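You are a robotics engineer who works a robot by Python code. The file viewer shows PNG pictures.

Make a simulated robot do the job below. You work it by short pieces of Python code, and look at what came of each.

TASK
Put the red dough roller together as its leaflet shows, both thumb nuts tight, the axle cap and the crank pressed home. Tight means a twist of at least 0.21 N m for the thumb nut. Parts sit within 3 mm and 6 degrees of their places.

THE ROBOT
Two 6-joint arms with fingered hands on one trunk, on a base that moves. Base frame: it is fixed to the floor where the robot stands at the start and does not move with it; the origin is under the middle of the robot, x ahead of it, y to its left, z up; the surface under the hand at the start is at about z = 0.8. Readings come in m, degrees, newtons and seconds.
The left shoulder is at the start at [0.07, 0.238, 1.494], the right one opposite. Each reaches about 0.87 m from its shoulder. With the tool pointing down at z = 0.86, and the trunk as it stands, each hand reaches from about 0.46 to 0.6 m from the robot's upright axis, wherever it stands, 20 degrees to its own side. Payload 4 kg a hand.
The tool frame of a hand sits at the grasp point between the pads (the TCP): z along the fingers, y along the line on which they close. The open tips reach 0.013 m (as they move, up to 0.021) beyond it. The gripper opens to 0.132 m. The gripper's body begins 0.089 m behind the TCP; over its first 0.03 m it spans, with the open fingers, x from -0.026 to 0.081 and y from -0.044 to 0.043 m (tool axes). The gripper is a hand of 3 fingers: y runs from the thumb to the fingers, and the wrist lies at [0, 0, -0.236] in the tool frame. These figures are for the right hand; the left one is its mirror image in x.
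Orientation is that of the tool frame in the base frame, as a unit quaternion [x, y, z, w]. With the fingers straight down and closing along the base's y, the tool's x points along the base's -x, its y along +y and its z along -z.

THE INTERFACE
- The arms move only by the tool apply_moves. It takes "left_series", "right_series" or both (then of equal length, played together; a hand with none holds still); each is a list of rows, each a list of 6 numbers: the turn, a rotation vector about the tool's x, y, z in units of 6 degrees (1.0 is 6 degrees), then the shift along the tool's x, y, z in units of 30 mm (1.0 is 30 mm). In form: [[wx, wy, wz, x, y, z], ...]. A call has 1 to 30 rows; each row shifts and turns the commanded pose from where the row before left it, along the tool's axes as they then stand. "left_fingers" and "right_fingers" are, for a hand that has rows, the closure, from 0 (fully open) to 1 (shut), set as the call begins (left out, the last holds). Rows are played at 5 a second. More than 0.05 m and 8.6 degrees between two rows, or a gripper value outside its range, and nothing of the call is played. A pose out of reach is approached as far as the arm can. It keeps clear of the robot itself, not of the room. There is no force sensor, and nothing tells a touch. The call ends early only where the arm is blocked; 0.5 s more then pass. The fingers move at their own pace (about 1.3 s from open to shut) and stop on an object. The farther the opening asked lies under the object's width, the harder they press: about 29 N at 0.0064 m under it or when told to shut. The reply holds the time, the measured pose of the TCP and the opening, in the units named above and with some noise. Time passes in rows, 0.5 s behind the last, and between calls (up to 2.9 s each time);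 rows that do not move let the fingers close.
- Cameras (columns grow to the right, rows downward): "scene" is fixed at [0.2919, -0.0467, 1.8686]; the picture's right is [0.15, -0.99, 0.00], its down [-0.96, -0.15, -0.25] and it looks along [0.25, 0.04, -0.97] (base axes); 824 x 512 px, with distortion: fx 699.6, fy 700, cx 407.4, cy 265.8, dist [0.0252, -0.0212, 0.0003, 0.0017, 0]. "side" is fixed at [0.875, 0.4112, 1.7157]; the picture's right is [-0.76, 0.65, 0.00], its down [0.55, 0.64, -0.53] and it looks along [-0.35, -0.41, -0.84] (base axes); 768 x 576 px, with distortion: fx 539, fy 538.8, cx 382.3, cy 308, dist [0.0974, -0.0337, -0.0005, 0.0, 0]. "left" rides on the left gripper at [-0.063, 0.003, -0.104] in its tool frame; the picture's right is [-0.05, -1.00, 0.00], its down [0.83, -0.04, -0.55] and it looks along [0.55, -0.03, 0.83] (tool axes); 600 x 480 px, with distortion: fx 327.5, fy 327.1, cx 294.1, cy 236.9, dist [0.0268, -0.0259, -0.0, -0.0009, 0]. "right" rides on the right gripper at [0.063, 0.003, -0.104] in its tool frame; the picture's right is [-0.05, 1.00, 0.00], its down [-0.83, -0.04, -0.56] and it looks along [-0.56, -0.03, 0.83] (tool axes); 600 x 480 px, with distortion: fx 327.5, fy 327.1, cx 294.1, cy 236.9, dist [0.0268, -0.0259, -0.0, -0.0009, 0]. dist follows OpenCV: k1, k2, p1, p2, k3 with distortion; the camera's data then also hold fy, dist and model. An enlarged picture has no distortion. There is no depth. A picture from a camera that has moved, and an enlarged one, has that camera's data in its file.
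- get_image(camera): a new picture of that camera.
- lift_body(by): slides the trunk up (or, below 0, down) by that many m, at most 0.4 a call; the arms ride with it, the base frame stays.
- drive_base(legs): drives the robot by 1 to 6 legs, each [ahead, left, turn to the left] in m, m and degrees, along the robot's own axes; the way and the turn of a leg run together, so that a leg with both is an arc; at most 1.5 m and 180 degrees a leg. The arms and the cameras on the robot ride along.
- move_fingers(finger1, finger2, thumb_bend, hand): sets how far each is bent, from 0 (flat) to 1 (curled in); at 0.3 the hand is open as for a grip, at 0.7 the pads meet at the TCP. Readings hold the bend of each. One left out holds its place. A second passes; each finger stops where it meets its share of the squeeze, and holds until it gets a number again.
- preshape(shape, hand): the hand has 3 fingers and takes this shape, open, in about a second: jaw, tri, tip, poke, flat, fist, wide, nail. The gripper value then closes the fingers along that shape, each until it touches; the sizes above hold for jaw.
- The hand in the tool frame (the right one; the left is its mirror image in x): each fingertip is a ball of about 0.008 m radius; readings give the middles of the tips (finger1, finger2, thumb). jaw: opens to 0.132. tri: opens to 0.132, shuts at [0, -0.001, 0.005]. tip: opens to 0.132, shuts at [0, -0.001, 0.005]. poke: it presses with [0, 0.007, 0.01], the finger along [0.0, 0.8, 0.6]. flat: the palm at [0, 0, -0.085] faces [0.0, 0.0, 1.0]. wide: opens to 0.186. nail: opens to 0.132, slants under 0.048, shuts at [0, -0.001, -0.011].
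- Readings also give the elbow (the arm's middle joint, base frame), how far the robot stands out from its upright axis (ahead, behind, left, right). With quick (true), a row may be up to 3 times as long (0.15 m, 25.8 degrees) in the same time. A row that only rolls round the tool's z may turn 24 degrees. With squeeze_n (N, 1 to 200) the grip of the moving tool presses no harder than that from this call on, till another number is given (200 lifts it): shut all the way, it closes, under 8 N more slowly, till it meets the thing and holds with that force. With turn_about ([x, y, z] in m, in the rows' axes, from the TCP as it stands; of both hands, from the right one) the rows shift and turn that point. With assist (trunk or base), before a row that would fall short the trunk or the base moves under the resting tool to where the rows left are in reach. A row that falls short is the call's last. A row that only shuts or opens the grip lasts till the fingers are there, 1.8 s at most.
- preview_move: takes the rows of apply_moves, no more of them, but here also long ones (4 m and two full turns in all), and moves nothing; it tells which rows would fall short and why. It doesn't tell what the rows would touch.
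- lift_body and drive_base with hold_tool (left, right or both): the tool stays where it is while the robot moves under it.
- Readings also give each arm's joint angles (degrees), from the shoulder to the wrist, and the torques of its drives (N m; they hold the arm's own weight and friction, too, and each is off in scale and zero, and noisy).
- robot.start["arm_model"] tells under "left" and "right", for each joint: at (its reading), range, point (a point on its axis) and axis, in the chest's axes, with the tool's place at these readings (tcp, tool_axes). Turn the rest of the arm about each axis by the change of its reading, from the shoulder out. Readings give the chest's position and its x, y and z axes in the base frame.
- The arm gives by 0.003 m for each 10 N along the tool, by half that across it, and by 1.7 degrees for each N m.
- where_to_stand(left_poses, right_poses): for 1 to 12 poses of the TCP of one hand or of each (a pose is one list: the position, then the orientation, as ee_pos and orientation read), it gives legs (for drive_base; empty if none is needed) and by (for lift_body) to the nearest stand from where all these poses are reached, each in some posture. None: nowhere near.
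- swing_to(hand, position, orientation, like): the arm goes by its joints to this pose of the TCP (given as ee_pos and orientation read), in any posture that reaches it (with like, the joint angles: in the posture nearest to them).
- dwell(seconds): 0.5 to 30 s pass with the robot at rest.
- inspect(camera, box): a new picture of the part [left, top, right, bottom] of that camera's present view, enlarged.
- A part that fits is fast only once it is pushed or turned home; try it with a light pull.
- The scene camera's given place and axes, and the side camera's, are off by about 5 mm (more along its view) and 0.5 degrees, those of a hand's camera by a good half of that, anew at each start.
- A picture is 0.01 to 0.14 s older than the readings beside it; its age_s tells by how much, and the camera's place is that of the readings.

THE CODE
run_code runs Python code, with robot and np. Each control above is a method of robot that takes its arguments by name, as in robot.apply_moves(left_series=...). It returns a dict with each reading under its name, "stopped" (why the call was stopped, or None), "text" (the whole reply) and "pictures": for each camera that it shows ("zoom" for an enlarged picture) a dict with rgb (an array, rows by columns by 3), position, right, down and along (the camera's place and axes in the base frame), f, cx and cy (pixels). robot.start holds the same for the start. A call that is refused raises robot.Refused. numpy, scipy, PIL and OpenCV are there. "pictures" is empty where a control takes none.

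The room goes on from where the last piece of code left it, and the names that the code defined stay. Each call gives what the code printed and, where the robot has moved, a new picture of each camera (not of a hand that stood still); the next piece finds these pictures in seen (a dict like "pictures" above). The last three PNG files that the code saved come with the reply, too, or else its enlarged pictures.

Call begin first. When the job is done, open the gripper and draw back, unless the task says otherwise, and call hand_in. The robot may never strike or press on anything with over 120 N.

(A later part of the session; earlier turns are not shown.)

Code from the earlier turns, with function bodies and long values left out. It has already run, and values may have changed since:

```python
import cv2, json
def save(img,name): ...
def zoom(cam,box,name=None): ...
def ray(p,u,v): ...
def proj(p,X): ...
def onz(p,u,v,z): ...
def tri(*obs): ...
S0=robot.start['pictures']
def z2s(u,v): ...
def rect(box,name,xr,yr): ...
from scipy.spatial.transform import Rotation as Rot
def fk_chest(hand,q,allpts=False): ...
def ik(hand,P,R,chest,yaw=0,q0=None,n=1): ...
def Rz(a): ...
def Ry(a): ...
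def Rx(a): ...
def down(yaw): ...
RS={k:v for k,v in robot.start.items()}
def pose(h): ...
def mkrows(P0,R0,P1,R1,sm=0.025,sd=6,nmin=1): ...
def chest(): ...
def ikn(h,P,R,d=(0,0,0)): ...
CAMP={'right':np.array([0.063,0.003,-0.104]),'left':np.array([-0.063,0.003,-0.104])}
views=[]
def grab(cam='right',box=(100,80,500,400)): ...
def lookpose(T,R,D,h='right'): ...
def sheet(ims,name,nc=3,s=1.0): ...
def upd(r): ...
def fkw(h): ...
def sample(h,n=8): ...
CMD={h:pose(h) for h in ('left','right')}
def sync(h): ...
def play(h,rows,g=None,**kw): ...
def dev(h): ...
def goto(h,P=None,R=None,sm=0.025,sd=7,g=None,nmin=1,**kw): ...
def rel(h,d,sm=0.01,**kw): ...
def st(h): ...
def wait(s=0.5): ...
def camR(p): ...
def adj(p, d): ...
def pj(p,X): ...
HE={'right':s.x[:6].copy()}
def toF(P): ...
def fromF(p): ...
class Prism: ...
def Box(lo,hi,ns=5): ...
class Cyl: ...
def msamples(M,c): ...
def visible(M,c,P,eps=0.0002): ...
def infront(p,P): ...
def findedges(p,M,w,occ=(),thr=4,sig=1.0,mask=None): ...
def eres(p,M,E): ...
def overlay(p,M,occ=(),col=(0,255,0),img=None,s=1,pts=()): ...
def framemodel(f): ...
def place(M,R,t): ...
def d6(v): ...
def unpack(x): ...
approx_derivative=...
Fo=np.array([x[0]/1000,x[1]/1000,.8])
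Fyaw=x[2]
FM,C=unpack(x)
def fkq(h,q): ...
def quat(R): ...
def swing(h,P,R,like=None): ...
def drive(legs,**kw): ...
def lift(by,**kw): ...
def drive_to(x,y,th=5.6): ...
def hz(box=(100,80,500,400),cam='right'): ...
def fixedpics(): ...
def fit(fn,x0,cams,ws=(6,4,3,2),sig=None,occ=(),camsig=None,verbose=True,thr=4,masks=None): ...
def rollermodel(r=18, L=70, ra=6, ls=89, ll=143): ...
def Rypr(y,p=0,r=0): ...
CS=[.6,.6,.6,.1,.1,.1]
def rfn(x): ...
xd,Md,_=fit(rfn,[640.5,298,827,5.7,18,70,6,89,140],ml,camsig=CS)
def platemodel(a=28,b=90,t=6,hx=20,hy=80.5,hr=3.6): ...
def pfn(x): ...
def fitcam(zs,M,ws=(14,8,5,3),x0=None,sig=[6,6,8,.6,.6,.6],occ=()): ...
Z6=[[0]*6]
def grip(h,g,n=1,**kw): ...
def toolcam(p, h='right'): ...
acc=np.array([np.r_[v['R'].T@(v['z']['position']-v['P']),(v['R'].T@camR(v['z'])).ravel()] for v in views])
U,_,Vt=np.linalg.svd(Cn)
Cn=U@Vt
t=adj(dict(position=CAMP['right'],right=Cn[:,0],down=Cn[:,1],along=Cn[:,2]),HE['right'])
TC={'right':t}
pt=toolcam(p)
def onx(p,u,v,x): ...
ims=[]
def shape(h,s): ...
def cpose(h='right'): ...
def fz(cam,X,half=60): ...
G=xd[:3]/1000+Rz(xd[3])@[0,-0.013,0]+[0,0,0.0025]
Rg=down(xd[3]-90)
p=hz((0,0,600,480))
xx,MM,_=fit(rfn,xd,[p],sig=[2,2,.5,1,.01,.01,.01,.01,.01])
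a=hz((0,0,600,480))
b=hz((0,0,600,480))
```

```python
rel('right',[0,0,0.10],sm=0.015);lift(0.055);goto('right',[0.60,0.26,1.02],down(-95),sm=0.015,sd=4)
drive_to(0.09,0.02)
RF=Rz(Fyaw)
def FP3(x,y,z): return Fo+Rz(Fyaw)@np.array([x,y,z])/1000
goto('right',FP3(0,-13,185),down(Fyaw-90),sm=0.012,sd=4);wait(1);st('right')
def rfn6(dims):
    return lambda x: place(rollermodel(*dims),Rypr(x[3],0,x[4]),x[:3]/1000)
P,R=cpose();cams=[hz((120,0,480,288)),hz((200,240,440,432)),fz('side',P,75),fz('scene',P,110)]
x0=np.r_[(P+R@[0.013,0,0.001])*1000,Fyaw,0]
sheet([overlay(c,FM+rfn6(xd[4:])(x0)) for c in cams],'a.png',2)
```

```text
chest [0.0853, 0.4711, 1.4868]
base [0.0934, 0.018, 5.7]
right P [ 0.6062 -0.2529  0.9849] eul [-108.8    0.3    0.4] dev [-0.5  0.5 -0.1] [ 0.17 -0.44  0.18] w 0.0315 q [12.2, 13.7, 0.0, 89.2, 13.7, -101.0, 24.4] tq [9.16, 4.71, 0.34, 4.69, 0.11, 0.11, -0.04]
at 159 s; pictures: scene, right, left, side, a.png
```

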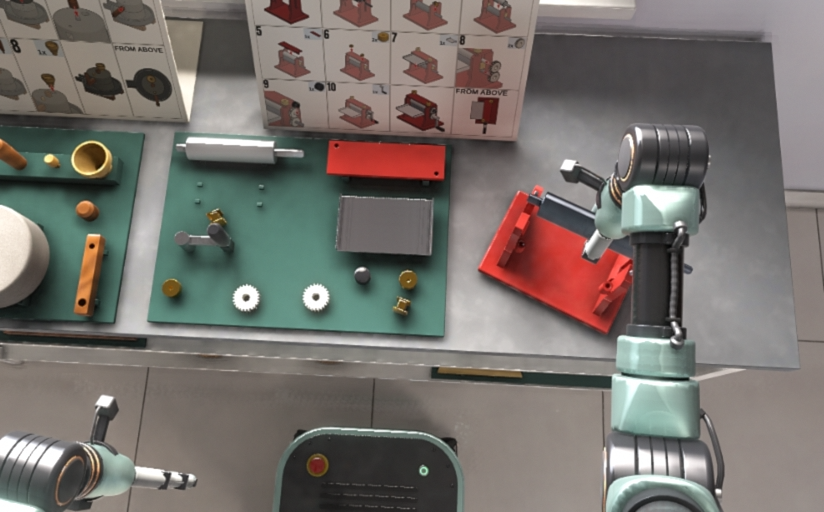

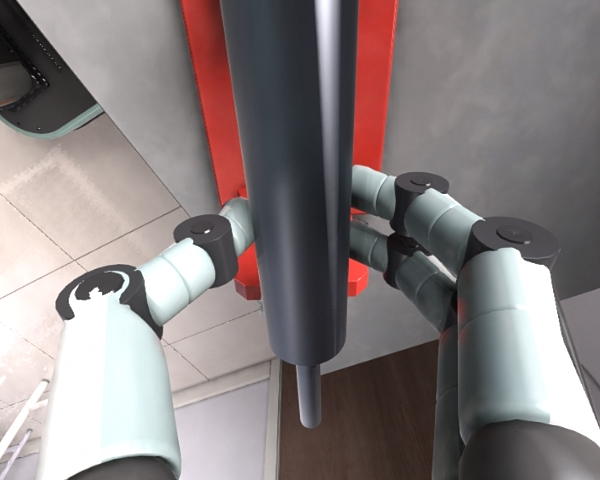

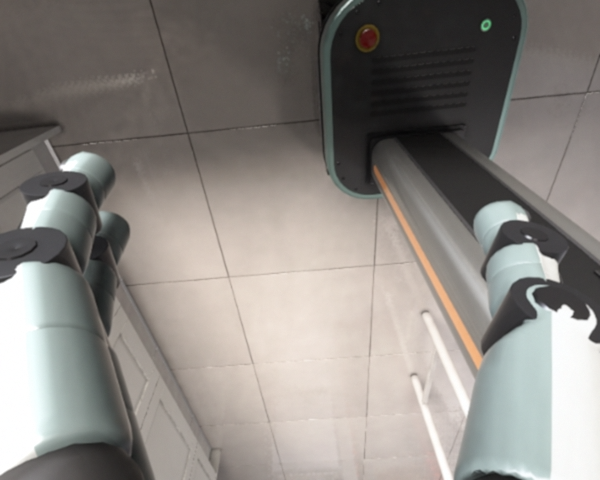

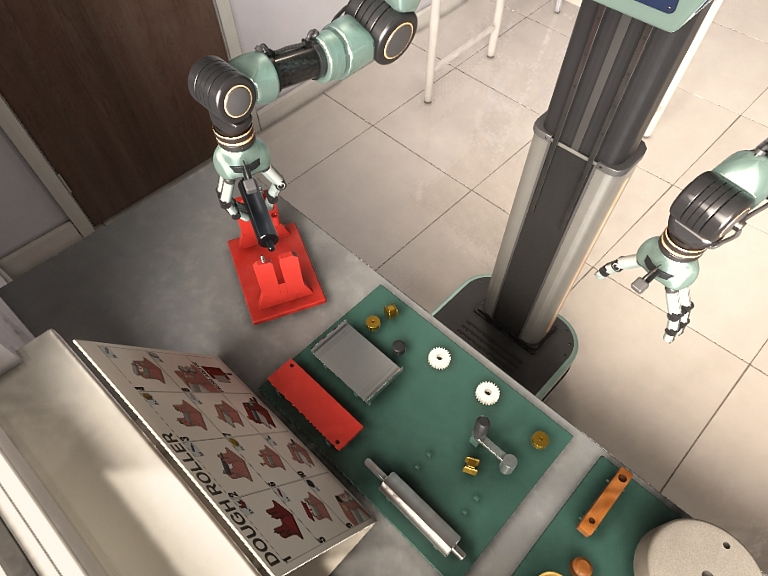

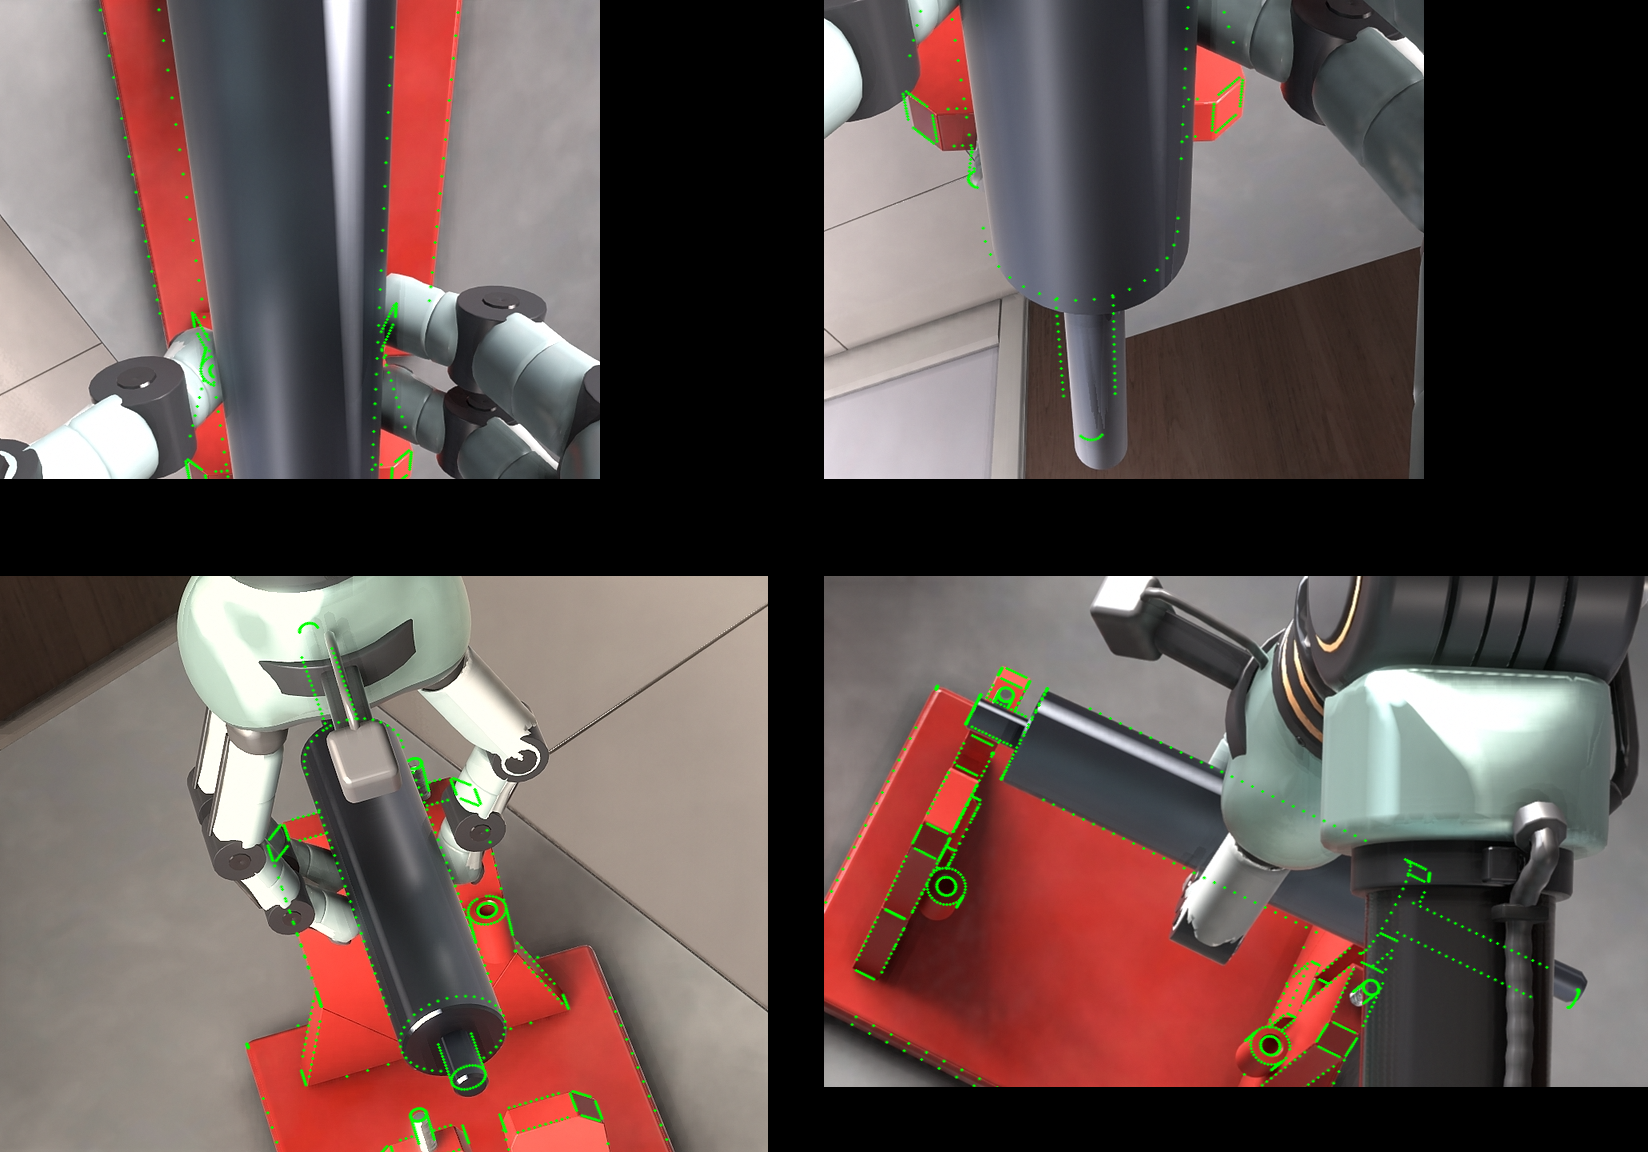

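```python
def handocc(h='right',body=True):
    P,R=pose(h);T=RS[h+'_fingertips'];o=[];m=1 if h=='right' else -1;nail=RS[h+'_shape']=='nail'
    for t in T:
        t=np.array(t);sg=np.sign(t[1]) if abs(t[1])>1e-3 else 1;a=abs(t[1])
        k=np.clip((0.074-a)/0.07,0,1)
        dip=np.array([t[0],sg*(a-0.005+0.021*k**.7),-0.014]);pip=np.array([t[0],sg*(0.057-0.02*k*k),-0.042]);mcp=np.array([t[0],sg*0.032,-0.095])
        if nail: dip=np.array([t[0],sg*(a+0.019),-0.018]);pip=np.array([t[0],sg*(a+0.042),-0.045])
        d=(t-dip)/np.linalg.norm(t-dip)
        o+=[Cyl(t+d*0.008,dip-d*0.009,0.0105),Cyl(dip,pip,0.013),Cyl(pip,mcp,0.015),Cyl(pip-[.012,0,0],pip+[.012,0,0],0.013)]
    if body: o+=[Cyl([0,0,-.085],[0,0,-.2],0.046),Box([min(0,m*.085),-.014,-.15],[max(0,m*.085),.018,-.095])]
    o=place(o,R,P)
    if body:
        p,r,pts=fk_chest(h,RS[h+'_joint angles'],True);Cc=np.array(RS['chest axes']).T;pts=[chest()+Cc@a for a in pts]
        W=P-R[:,2]*0.236;E=pts[3];ax=np.cross(R[:,2],W-E);ax/=np.linalg.norm(ax)
        o+=[Cyl(W-ax*.055,W+ax*.055,0.055),Cyl(W,E,0.05),Cyl(E,pts[1],0.06)]
    return o
def camset(h,boxes,X,hs=75,hc=110,fixed=('side','scene')):
    cams=[hz(b,h) for b in boxes];f=handocc(h,False);b=handocc(h)
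    for c in cams: c['occ']=f;c['hand']=h
    for n in fixed:
        c=fz(n,X,hs if n=='side' else hc);c['occ']=b;cams.append(c)
    return cams
_fe=findedges
def findedges(p,M,w,occ=(),thr=4,sig=1.0,mask=None): return _fe(p,M,w,list(occ)+list(p.get('occ',[])),thr,sig,mask)
def adjw(p,d,P):
    # move a camera with the tool: shift d[:3] (mm) and turn d[3:] (deg) about P, base axes
    Rr=Rot.from_rotvec(np.radians(d[3:])).as_matrix();q=dict(p);q['position']=P+Rr@(p['position']-P)+d[:3]/1000
    for k in ('right','down','along'): q[k]=Rr@p[k]
    return q
def jfit(fn,x0,sig,cams,static,h='right',ws=(12,8,5,3,2),hsig=(.5,.5,.5,.1,.1,.1),thr=4):
    # held part's pose and the hand camera's pose noise, against the static model
    x0=np.array(x0,float);n=len(x0);x=np.r_[x0,np.zeros(6)];xs=x.copy();sg=np.r_[sig,hsig];P=pose(h)[0]
    def cs(x): return [adjw(c,x[n:],P) if c.get('hand')==h else c for c in cams]
    for w in ws:
        M=fn(x[:n]);E=[findedges(c,M,w,static,thr) for c in cs(x)];ES=[findedges(c,static,min(w,5),M,thr) if c.get('hand')==h and len(static) else None for c in cs(x)]
        SP=[None if e is None else msamples(static,c['position'])[0][e[0]] for c,e in zip(cs(x),ES)]
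        def res(x):
            M=fn(x[:n]);C=cs(x);a=[eres(c,M,e) for c,e in zip(C,E)]+[((pj(c,sp)-e[1])*e[2]).sum(1)*e[3] for c,e,sp in zip(C,ES,SP) if e is not None and len(e[0])]
            a=np.concatenate(a)/2;k=max(.3,(w/6)**2);a=np.sign(a)*np.sqrt(k*np.log1p(a*a/k))
            return np.r_[a,(x-xs)/sg]
        for it in range(5):
            r0=res(x);J=approx_derivative(res,x,method='2-point',abs_step=1e-3);dx=np.linalg.solve(J.T@J,J.T@r0)
            for k in (1,.5,.2,.05):
                if (res(x-k*dx)**2).sum()<(r0**2).sum(): x=x-k*dx;break
    M=fn(x[:n]);C=cs(x)
    print('n',[len(e[0]) for e in E],'med',[round(float(np.median(np.abs(eres(c,M,e)))),2) if len(e[0]) else None for c,e in zip(C,E)],'cam',x[n:].round(2),'sd',np.sqrt(np.diag(np.linalg.inv(J.T@J)))[:n].round(2))
    return x[:n],M,C
def show(C,M,static=(),name='a.png',nc=2,h=400):
    ims=[]
    for c in C:
        im=overlay(c,static,list(M)+list(c.get('occ',[])),col=(0,200,255)) if len(static) else c['rgb'].copy()
        im=overlay(c,M,list(static)+list(c.get('occ',[])),img=im);k=h/im.shape[0]
        ims.append(cv2.resize(im,None,fx=k,fy=k,interpolation=cv2.INTER_AREA))
    rows=[np.hstack(ims[i:i+nc]) for i in range(0,len(ims),nc)];W=max(r.shape[1] for r in rows)
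    save(np.vstack([np.pad(r,((0,0),(0,W-r.shape[1]),(0,0))) for r in rows]),name)
def inF(fn):
    return lambda x: place(fn(x),Rz(Fyaw),Fo)
def rollF(dims): return inF(lambda x: place(rollermodel(*dims),Rypr(x[3],0,x[4]),x[:3]/1000))
cams=camset('right',[(120,0,480,288),(200,240,440,432)],P)
x,M,C=jfit(rollF(xd[4:]),[1,0,184,0,-2.5],[3,3,3,2,3],cams,FM);print(x);show(C,M,FM)
```

```text
n [18, 38, 68, 47] med [0.07, 0.43, 0.23, 0.71] cam [-0.45  1.02 -0.25  0.07  0.03 -0.03] sd [0.09 0.17 0.2  0.06 0.13]
[  1.4212  -0.7387 184.2577   0.3721  -2.3786]
at 159 s; pictures: a.png
```

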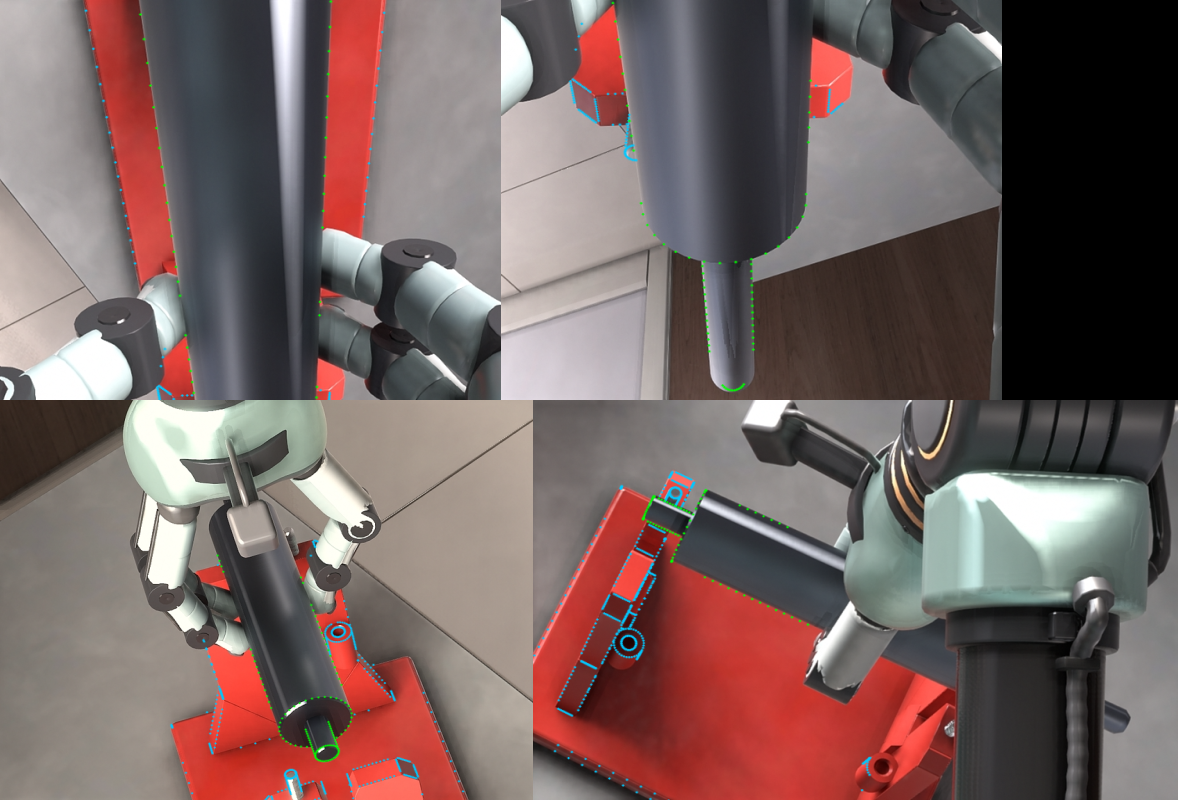

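```python
def WF(pmm,R): return Fo+Rz(Fyaw)@np.array(pmm,float)/1000,Rz(Fyaw)@R
def movepart(cur,tgt,h='right',sm=0.006,sd=2,**kw):
    (Pc,Rc),(Pt,Rt)=cur,tgt;D=Rt@Rc.T;P,R=CMD[h]
    return goto(h,Pt+D@(P-Pc),D@R,sm=sm,sd=sd,**kw)
def rp(x): return WF(x[:3],Rypr(x[3],0,x[4]))
def rmeas(dims,x0):
    cams=camset('right',[(120,0,480,288),(200,240,440,432)],pose('right')[0])
    x,M,C=jfit(rollF(dims),x0,[3,3,3,2,3],cams,FM,ws=(8,5,3,2));print('roller',x);show(C,M,FM);return x
movepart(rp(x),rp([0,0,157,0,0]));wait();st('right')
x=rmeas(xd[4:],[0,0,157,0,0])
```

```text
right P [ 0.6051 -0.2522  0.9573] eul [-109.2    2.5   -0. ] dev [-0.5  0.1  0.1] [ 0.16 -0.05  0.14] w 0.0315 q [11.1, 13.9, 0.0, 85.1, 16.0, -95.3, 24.1] tq [8.72, 5.73, 0.58, 5.11, 0.2, 0.17, -0.04]
n [19, 39, 67, 59] med [0.18, 0.36, 0.23, 0.4] cam [ 0.62 -0.48 -0.04 -0.01  0.02  0.02] sd [0.07 0.13 0.17 0.06 0.11]
roller [ -0.6095   0.7307 156.6287   0.0618  -0.1417]
at 160 s; pictures: scene, right, side, a.png
```

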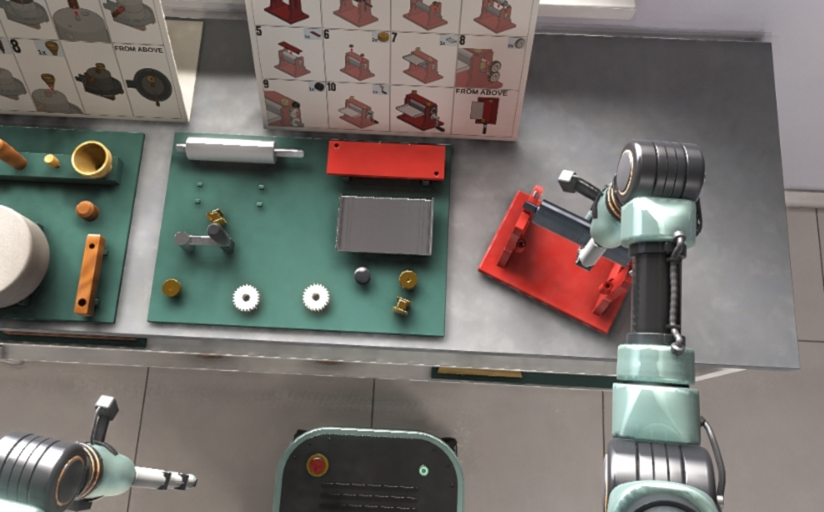

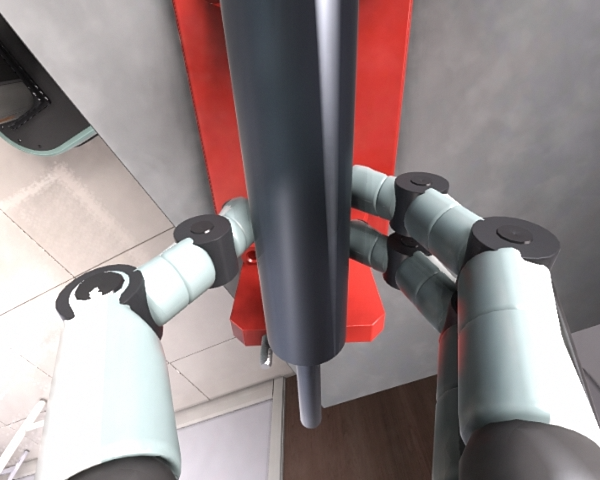

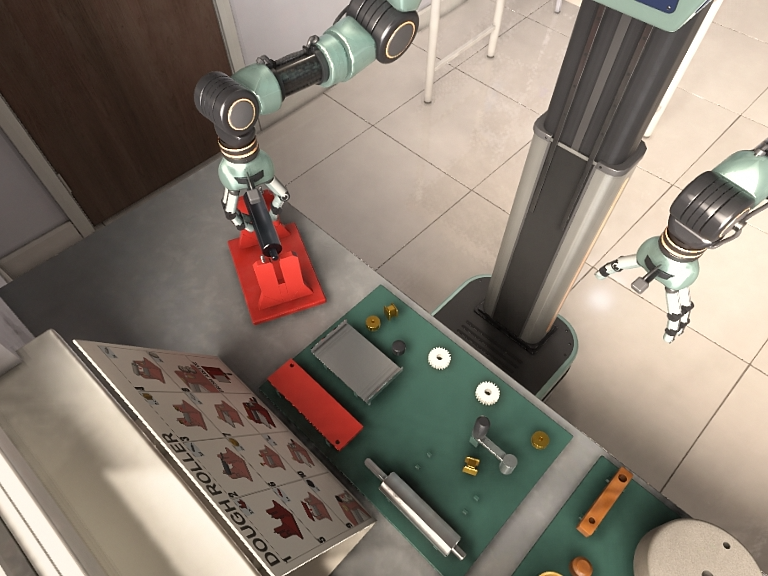

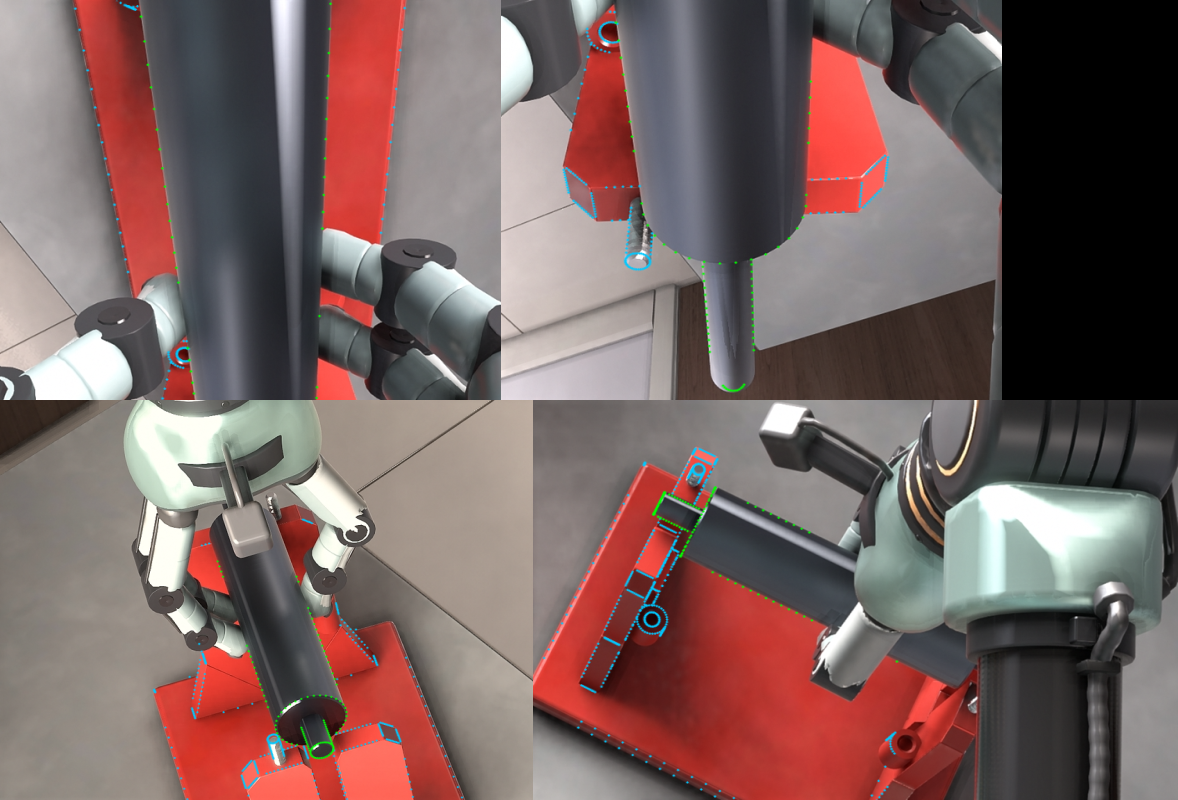

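```python
movepart(rp(x),rp([0,0,132,0,0]),sm=0.003);wait();st('right')
x=rmeas(xd[4:],[0,0,132,0,0])
if abs(x[2]-132)<1.5 and abs(x[4])<1.2:
    movepart(rp(x),rp([0,0,98,0,0]),sm=0.004);wait();st('right')
    x=rmeas(xd[4:],[0,0,98,0,0])
```

```text
right P [ 0.606  -0.2526  0.9323] eul [-109.2    2.5   -0. ] dev [ 0.1  0.5 -0.3] [ 0.02 -0.    0.21] w 0.0311 q [11.3, 13.2, 0.0, 80.5, 15.2, -91.1, 22.9] tq [9.33, 6.28, 0.42, 4.92, 0.12, 0.22, -0.02]
n [19, 37, 50, 60] med [0.25, 0.24, 0.26, 0.79] cam [ 1.12  0.26  0.36 -0.03 -0.   -0.  ] sd [0.08 0.15 0.19 0.06 0.13]
roller [  0.2471   0.1378 132.3578   0.0399  -0.4194]
right P [ 0.6056 -0.2537  0.8982] eul [-109.2    3.    -0.1] dev [ 0.  -0.5  0.1] [0.11 0.05 0.25] w 0.0311 q [11.9, 12.4, 0.0, 73.7, 15.0, -84.7, 21.3] tq [9.06, 5.68, 0.21, 4.96, 0.19, 0.25, -0.01]
n [19, 36, 38, 48] med [0.31, 0.21, 0.26, 0.69] cam [-0.62  0.72  0.57  0.02  0.04 -0.01] sd [0.08 0.17 0.24 0.07 0.16]
roller [ 0.2591 -0.344  98.4053  0.0089 -0.324 ]
at 166 s; pictures: scene, right, side, a.png
```

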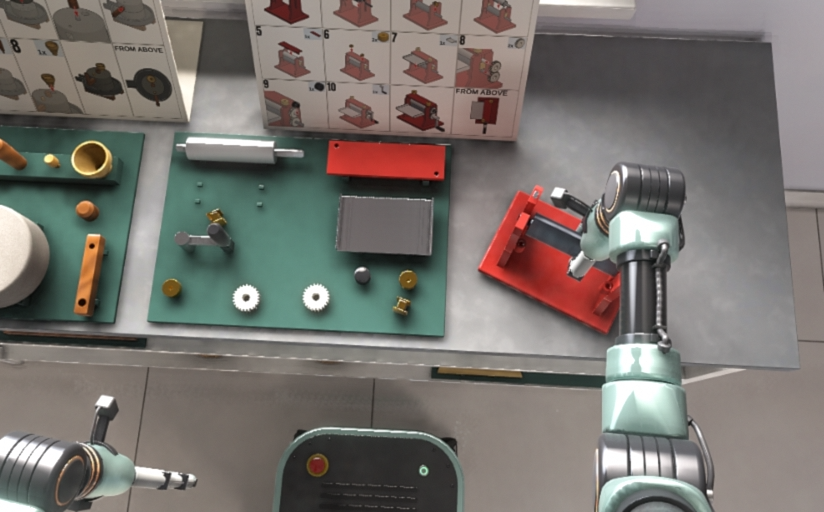

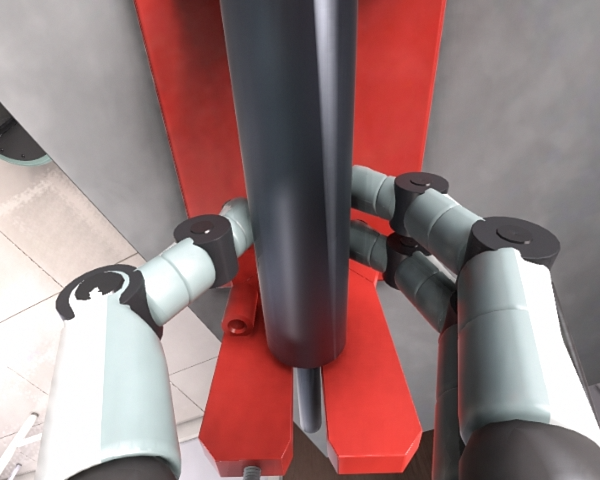

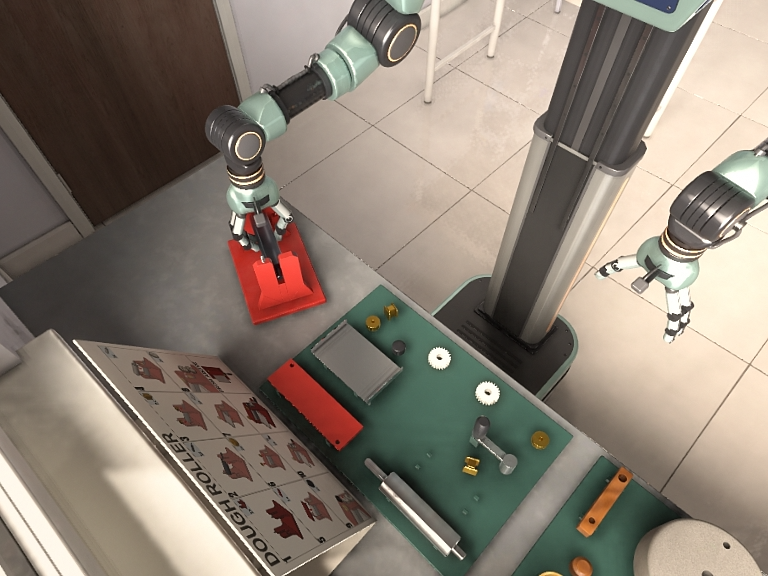

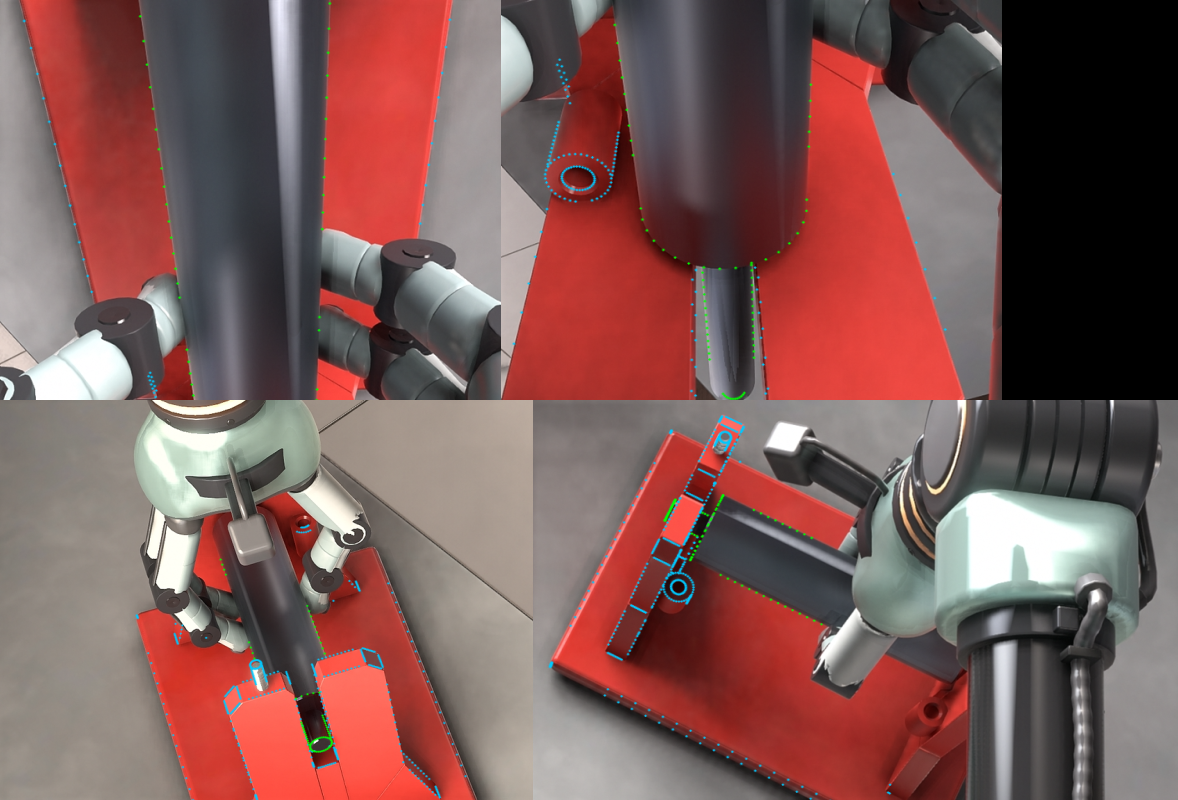

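```python
movepart(rp(x),rp([0,0,81.5,0,0]),sm=0.003);wait();st('right')
x=rmeas(xd[4:],[0,0,82,0,0])
if abs(x[2]-82)<1.5:
    grip('right',0.6);wait()
    rel('right',[0,0,0.10],sm=0.012);goto('right',FP3(0,0,215),down(Fyaw-90));wait()
    cams=camset('right',[(120,0,480,288)],FP3(0,0,90))
    x,M,C=jfit(rollF(xd[4:]),x,[3,3,3,2,3],cams,FM,ws=(8,5,3,2));print('roller',x);show(C,M,FM,nc=3);xlow=x.copy()
```

```text
right P [ 0.606  -0.2534  0.8824] eul [-109.1    3.6    0.1] dev [ 0.5 -0.6  1.3] [ 0.23 -0.25  0.32] w 0.0311 q [12.3, 12.1, 0.0, 70.0, 15.3, -81.3, 20.4] tq [8.68, 4.67, 0.69, 4.41, 0.28, 0.22, -0.06]
n [18, 36, 30, 53] med [0.27, 0.26, 0.29, 0.48] cam [ 1.08 -0.45  0.13 -0.01 -0.01 -0.03] sd [0.1  0.15 0.24 0.07 0.17]
roller [ 0.0126 -0.6713 82.2431 -0.0826 -0.3422]
g 0.6 w 0.0532 tips [[0.0118, 0.0339, 0.0043], [-0.012, 0.0336, 0.0048], [-0.0001, -0.034, 0.003]] bend [0.54, 0.54, 0.54]
n [83, 73, 57] med [0.26, 0.46, 0.49] cam [-0.87  0.53  0.36  0.03  0.08 -0.05] sd [0.09 0.14 0.27 0.08 0.16]
roller [ 0.3152 -0.0596 82.2283  0.0953 -0.0687]
at 173 s; pictures: scene, right, side, a.png
```

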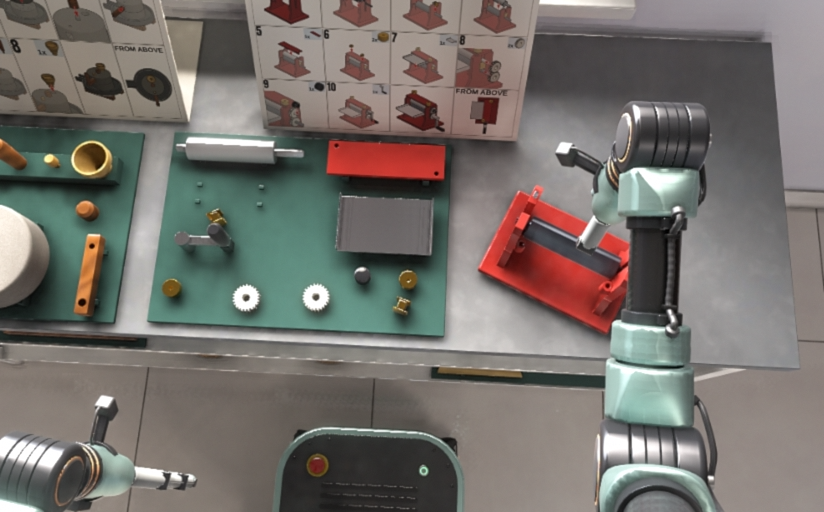

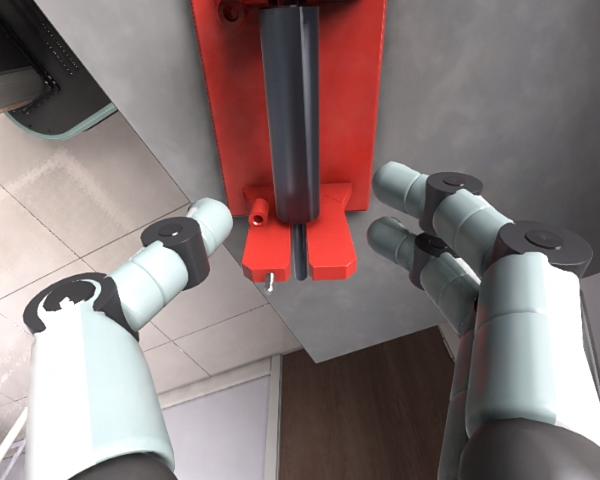

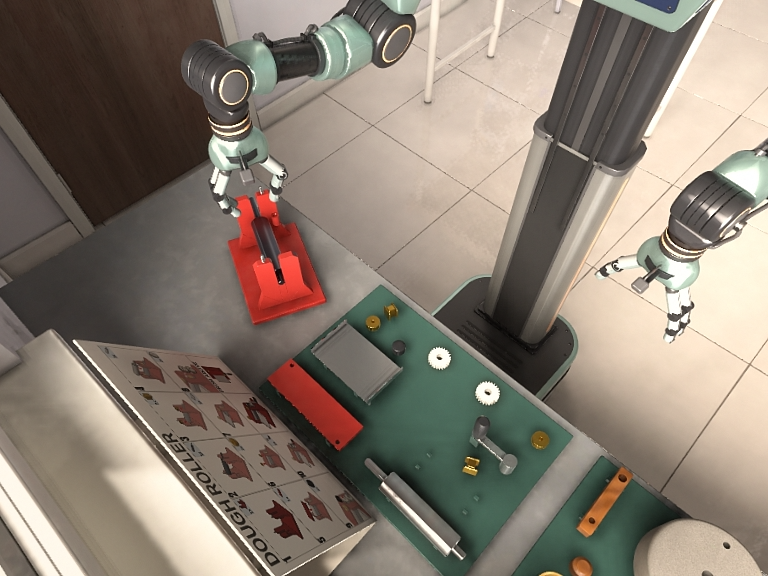

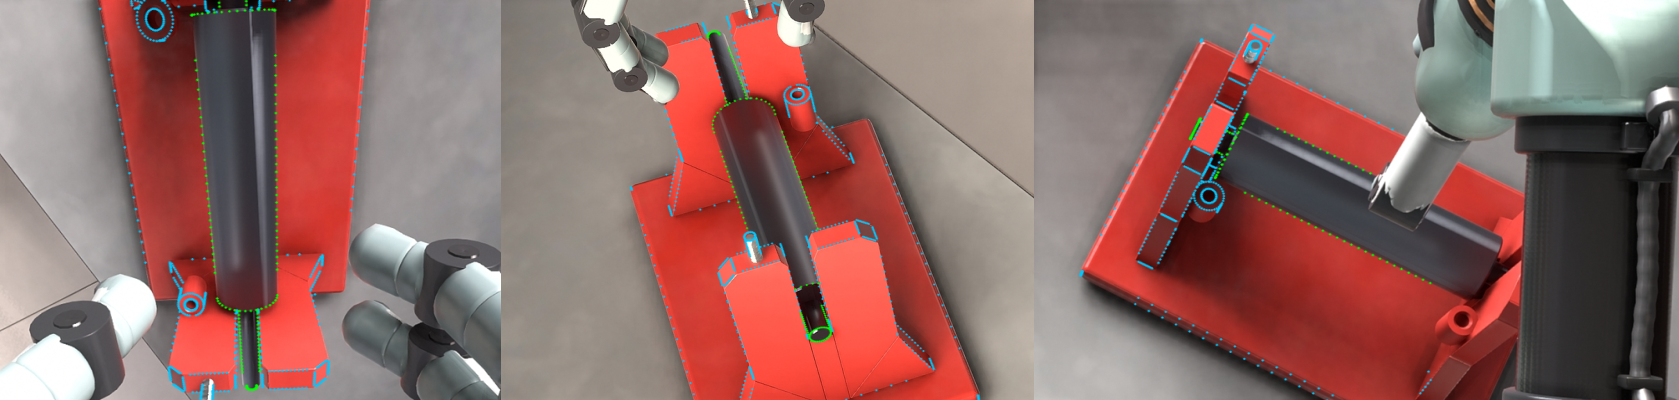

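```python
LOW=rollF(xd[4:])(xlow)
drive_to(0.075,0.22)
B=np.array([0.4984,-0.0049,0.816]);bv=[]
grip('right',0.45)
goto('right',[0.53,0.0,1.0],down(-100))
for yaw in (-190,-110,-20):
    R=down(yaw);P=lookpose(B,R,0.19);print(P,ikn('right',P,R))
    goto('right',P,R);wait();c=hz((0,0,600,480));u=proj(robot.get_image(camera='right')['pictures']['right'],B)
    bv.append(hz((u[0]-60,u[1]-48,u[0]+60,u[1]+48)))
sheet([b['rgb'] for b in bv],'a.png')
```

```text
base [0.0734, 0.2192, 6.0]
g 0.45 w 0.0722 tips [[0.0124, 0.0428, 0.0052], [-0.0126, 0.0439, 0.0059], [-0.0002, -0.0456, 0.0047]] bend [0.48, 0.48, 0.48]
[ 0.5405 -0.0151  0.8694] (array([  5.8,   5.8,   0. ,  77.1,   5.8, -83. , 104.7]), np.float64(0.0))
[0.5157 0.0348 0.8694] (array([  2. ,  -1.4,   0. ,  81.9,  -1.4, -84. ,  26.2]), np.float64(0.0))
[0.4587 0.0124 0.8694] (array([ -8.6,   1.2,   0. ,  92.8,   1.2, -84.4, -63.9]), np.float64(0.0))
at 190 s; pictures: scene, right, left, side, a.png
```

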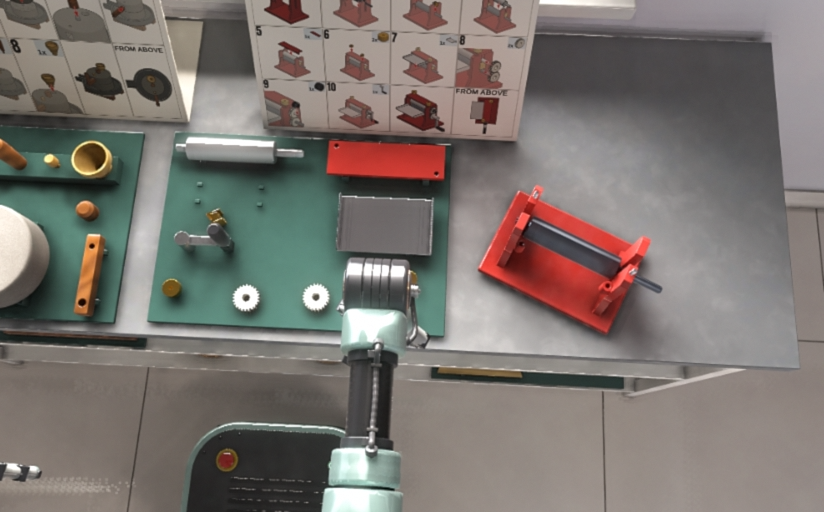

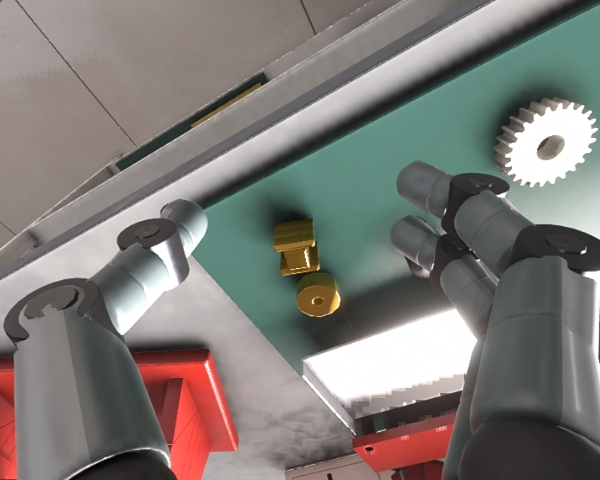

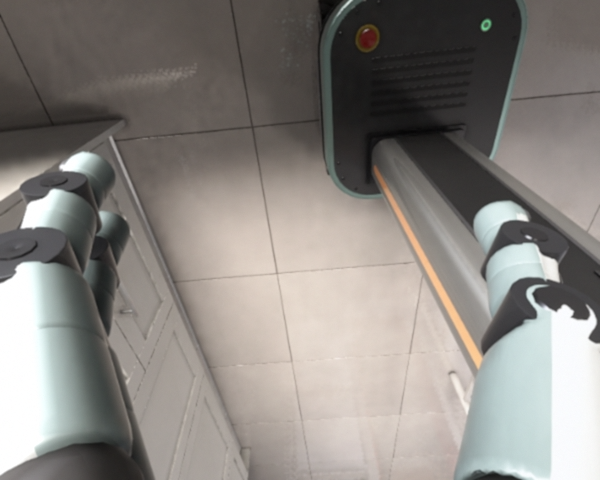

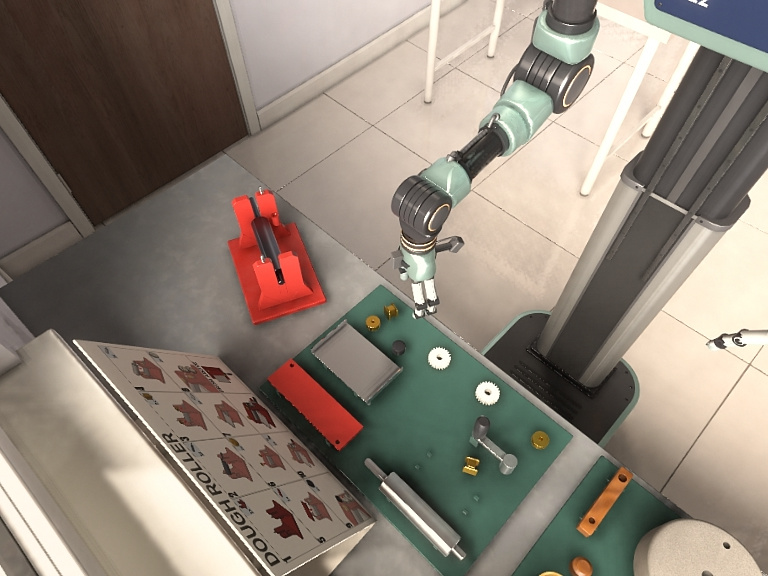

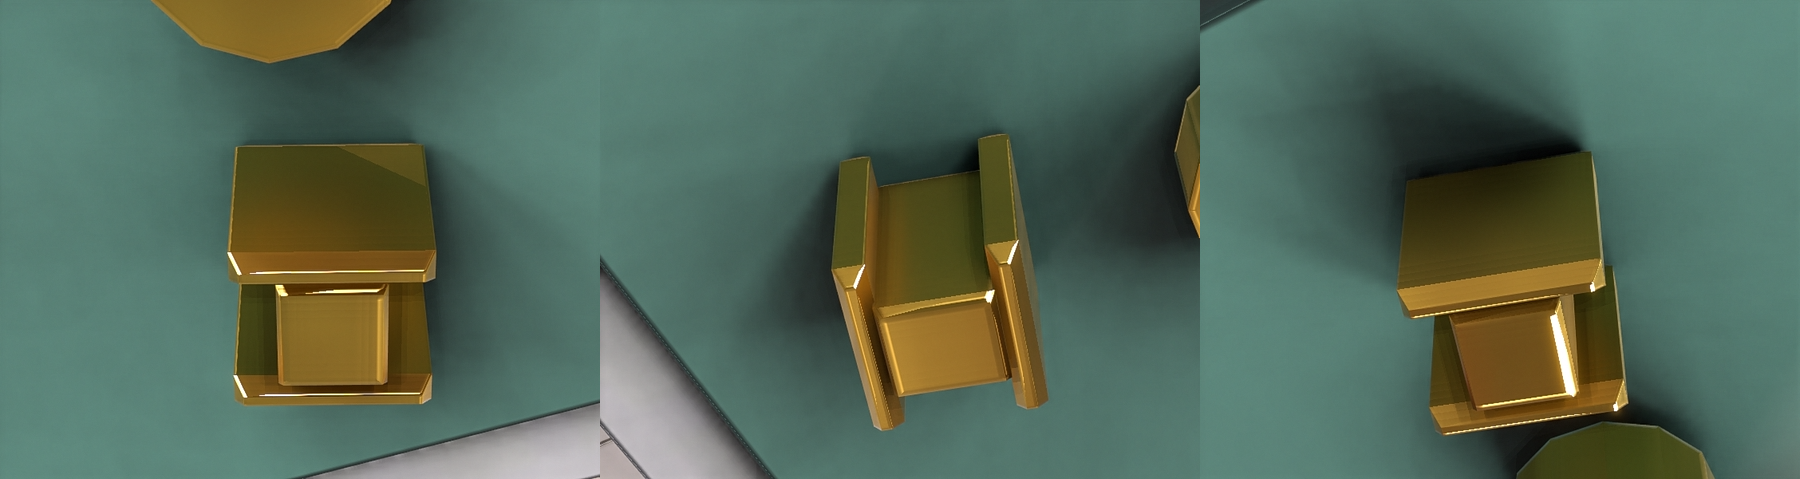

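```python
def blockmodel(fw=11,gi=6.6,go=9.9,ww=6,hh=13,c=2,cy=1):
    k=1e-3;M=[Box([-ww*k,-gi*k,-(hh-c)*k],[ww*k,gi*k,(hh-c)*k],ns=4),Box([-(ww-cy)*k,-(gi-cy)*k,-hh*k],[(ww-cy)*k,(gi-cy)*k,hh*k],ns=3)]
    for s in (1,-1):
        M.append(Box([-fw*k,s*gi*k,-(hh-c)*k],[fw*k,s*go*k,(hh-c)*k],ns=6))
        M.append(Box([-(fw-cy)*k,s*(gi+cy)*k,-hh*k],[(fw-cy)*k,s*(go-cy)*k,hh*k],ns=3))
    return M
def bfn(x): return place(blockmodel(*x[4:10]),Rz(x[3]),x[:3]/1000)
Xb,e=tri((bv[0],333,338),(bv[1],345,350),(bv[2],320,358));print(Xb,e)
xb,Mb,Cb=fit(bfn,[Xb[0]*1000,Xb[1]*1000,Xb[2]*1000-13,-100,11,6.6,9.9,6,13,2],bv,ws=(14,10,6,4,3),camsig=CS,sig=[2,2,2,3,1,1,1,1,1,1]);print(xb)
show(Cb,Mb,nc=3)
```

```text
[ 0.4997 -0.0061  0.8332] [0.0004, 0.0005, 0.0003]
n [113, 145, 133] med [0.51, 0.38, 0.57]
[ 499.4582   -5.7441  820.1821 -102.117    10.8161    6.3658    9.8686    6.0579   13.2529    2.1737]
at 190 s; pictures: a.png
```

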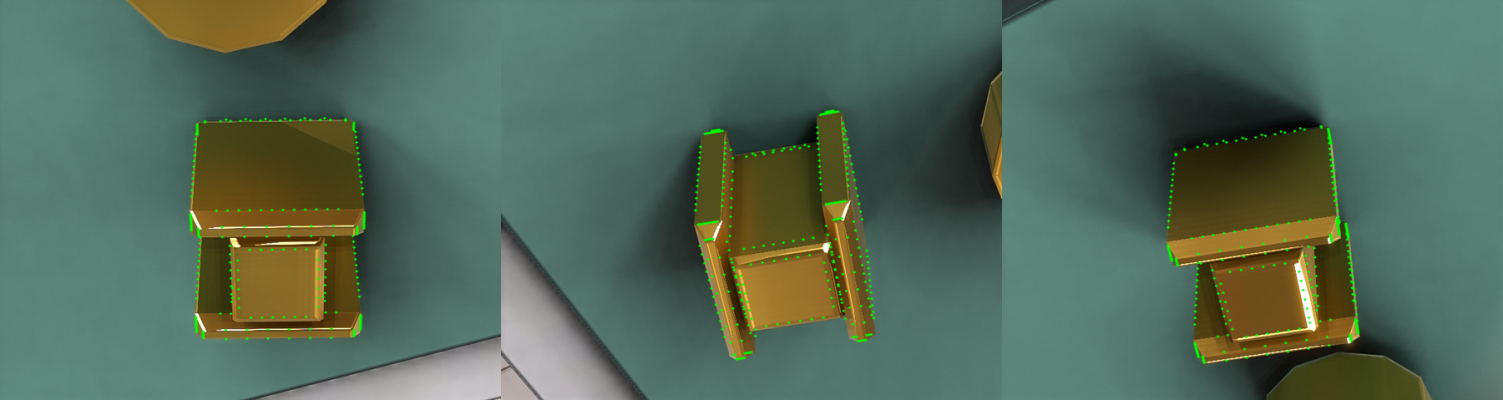

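```python
BD=xb[4:10].copy()
def setw(h,w,g0=None):
    g=1-w/0.132 if g0 is None else g0
    play(h,Z6,g);play(h,Z6*2,g);print('g',round(g,3),'w',RS[h+'_gripper_width'],RS[h+'_fingertips'])
def tipmid(h='right'):
    T=np.array(RS[h+'_fingertips']);return ((T[0]+T[1])/2+T[2])/2
def hzat(X,half=60,h='right'):
    u=proj(robot.get_image(camera=h)['pictures'][h],X);l=np.clip(u[0]-half,0,600-2*half);t=np.clip(u[1]-half*.8,0,480-1.6*half)
    return (int(l),int(t),int(l+2*half),int(t+1.6*half))
def blockW(x): return place(blockmodel(*BD),Rypr(*x[3:6]),x[:3]/1000)
Rg=down(xb[3]);Bc=xb[:3]/1000
goto('right',Bc+[0,0,0.06],Rg);setw('right',0.028)
G=Bc+[0,0,0.0078]-Rg@tipmid()
goto('right',G+[0,0,0.018],Rg,sm=0.01);wait();st('right')
def relook(fn,x0,sig,X,half=70,ws=(14,8,5,3),h='right'):
    # where the part seems to be if the hand were just at its commanded pose
    c=hz(hzat(X,half,h),h);c['occ']=handocc(h,False);P,R=CMD[h];t=TC[h]
    c['position']=P+R@t['position']
    for k in ('right','down','along'): c[k]=R@t[k]
    x,M,C=fit(fn,x0,[c],ws=ws,sig=sig);return x,M,C
x0=np.r_[xb[:4],0,0]
x,M,C=relook(blockW,x0,[2,2,.3,2,.01,.01],Bc);print(x-x0);show(C,M)
```

```text
g 0.788 w 0.0283 [[0.0114, 0.0225, 0.0042], [-0.0118, 0.0215, 0.0058], [-0.0001, -0.0226, 0.0041]]
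right P [ 0.4998 -0.006   0.8505] eul [-101.9   -0.    -0.2] dev [ 0.  -0.3 -0. ] [0.02 0.16 0.19] w 0.0283 q [-1.3, 4.3, 0.0, 82.0, 4.4, -80.9, 17.2] tq [4.81, 2.29, 0.58, 4.17, 0.1, 0.11, -0.01]
n [100] med [0.9]
[ 0.3764  1.2385  0.1275 -0.1213 -0.0001  0.    ]
at 197 s; pictures: scene, right, side, a.png
```

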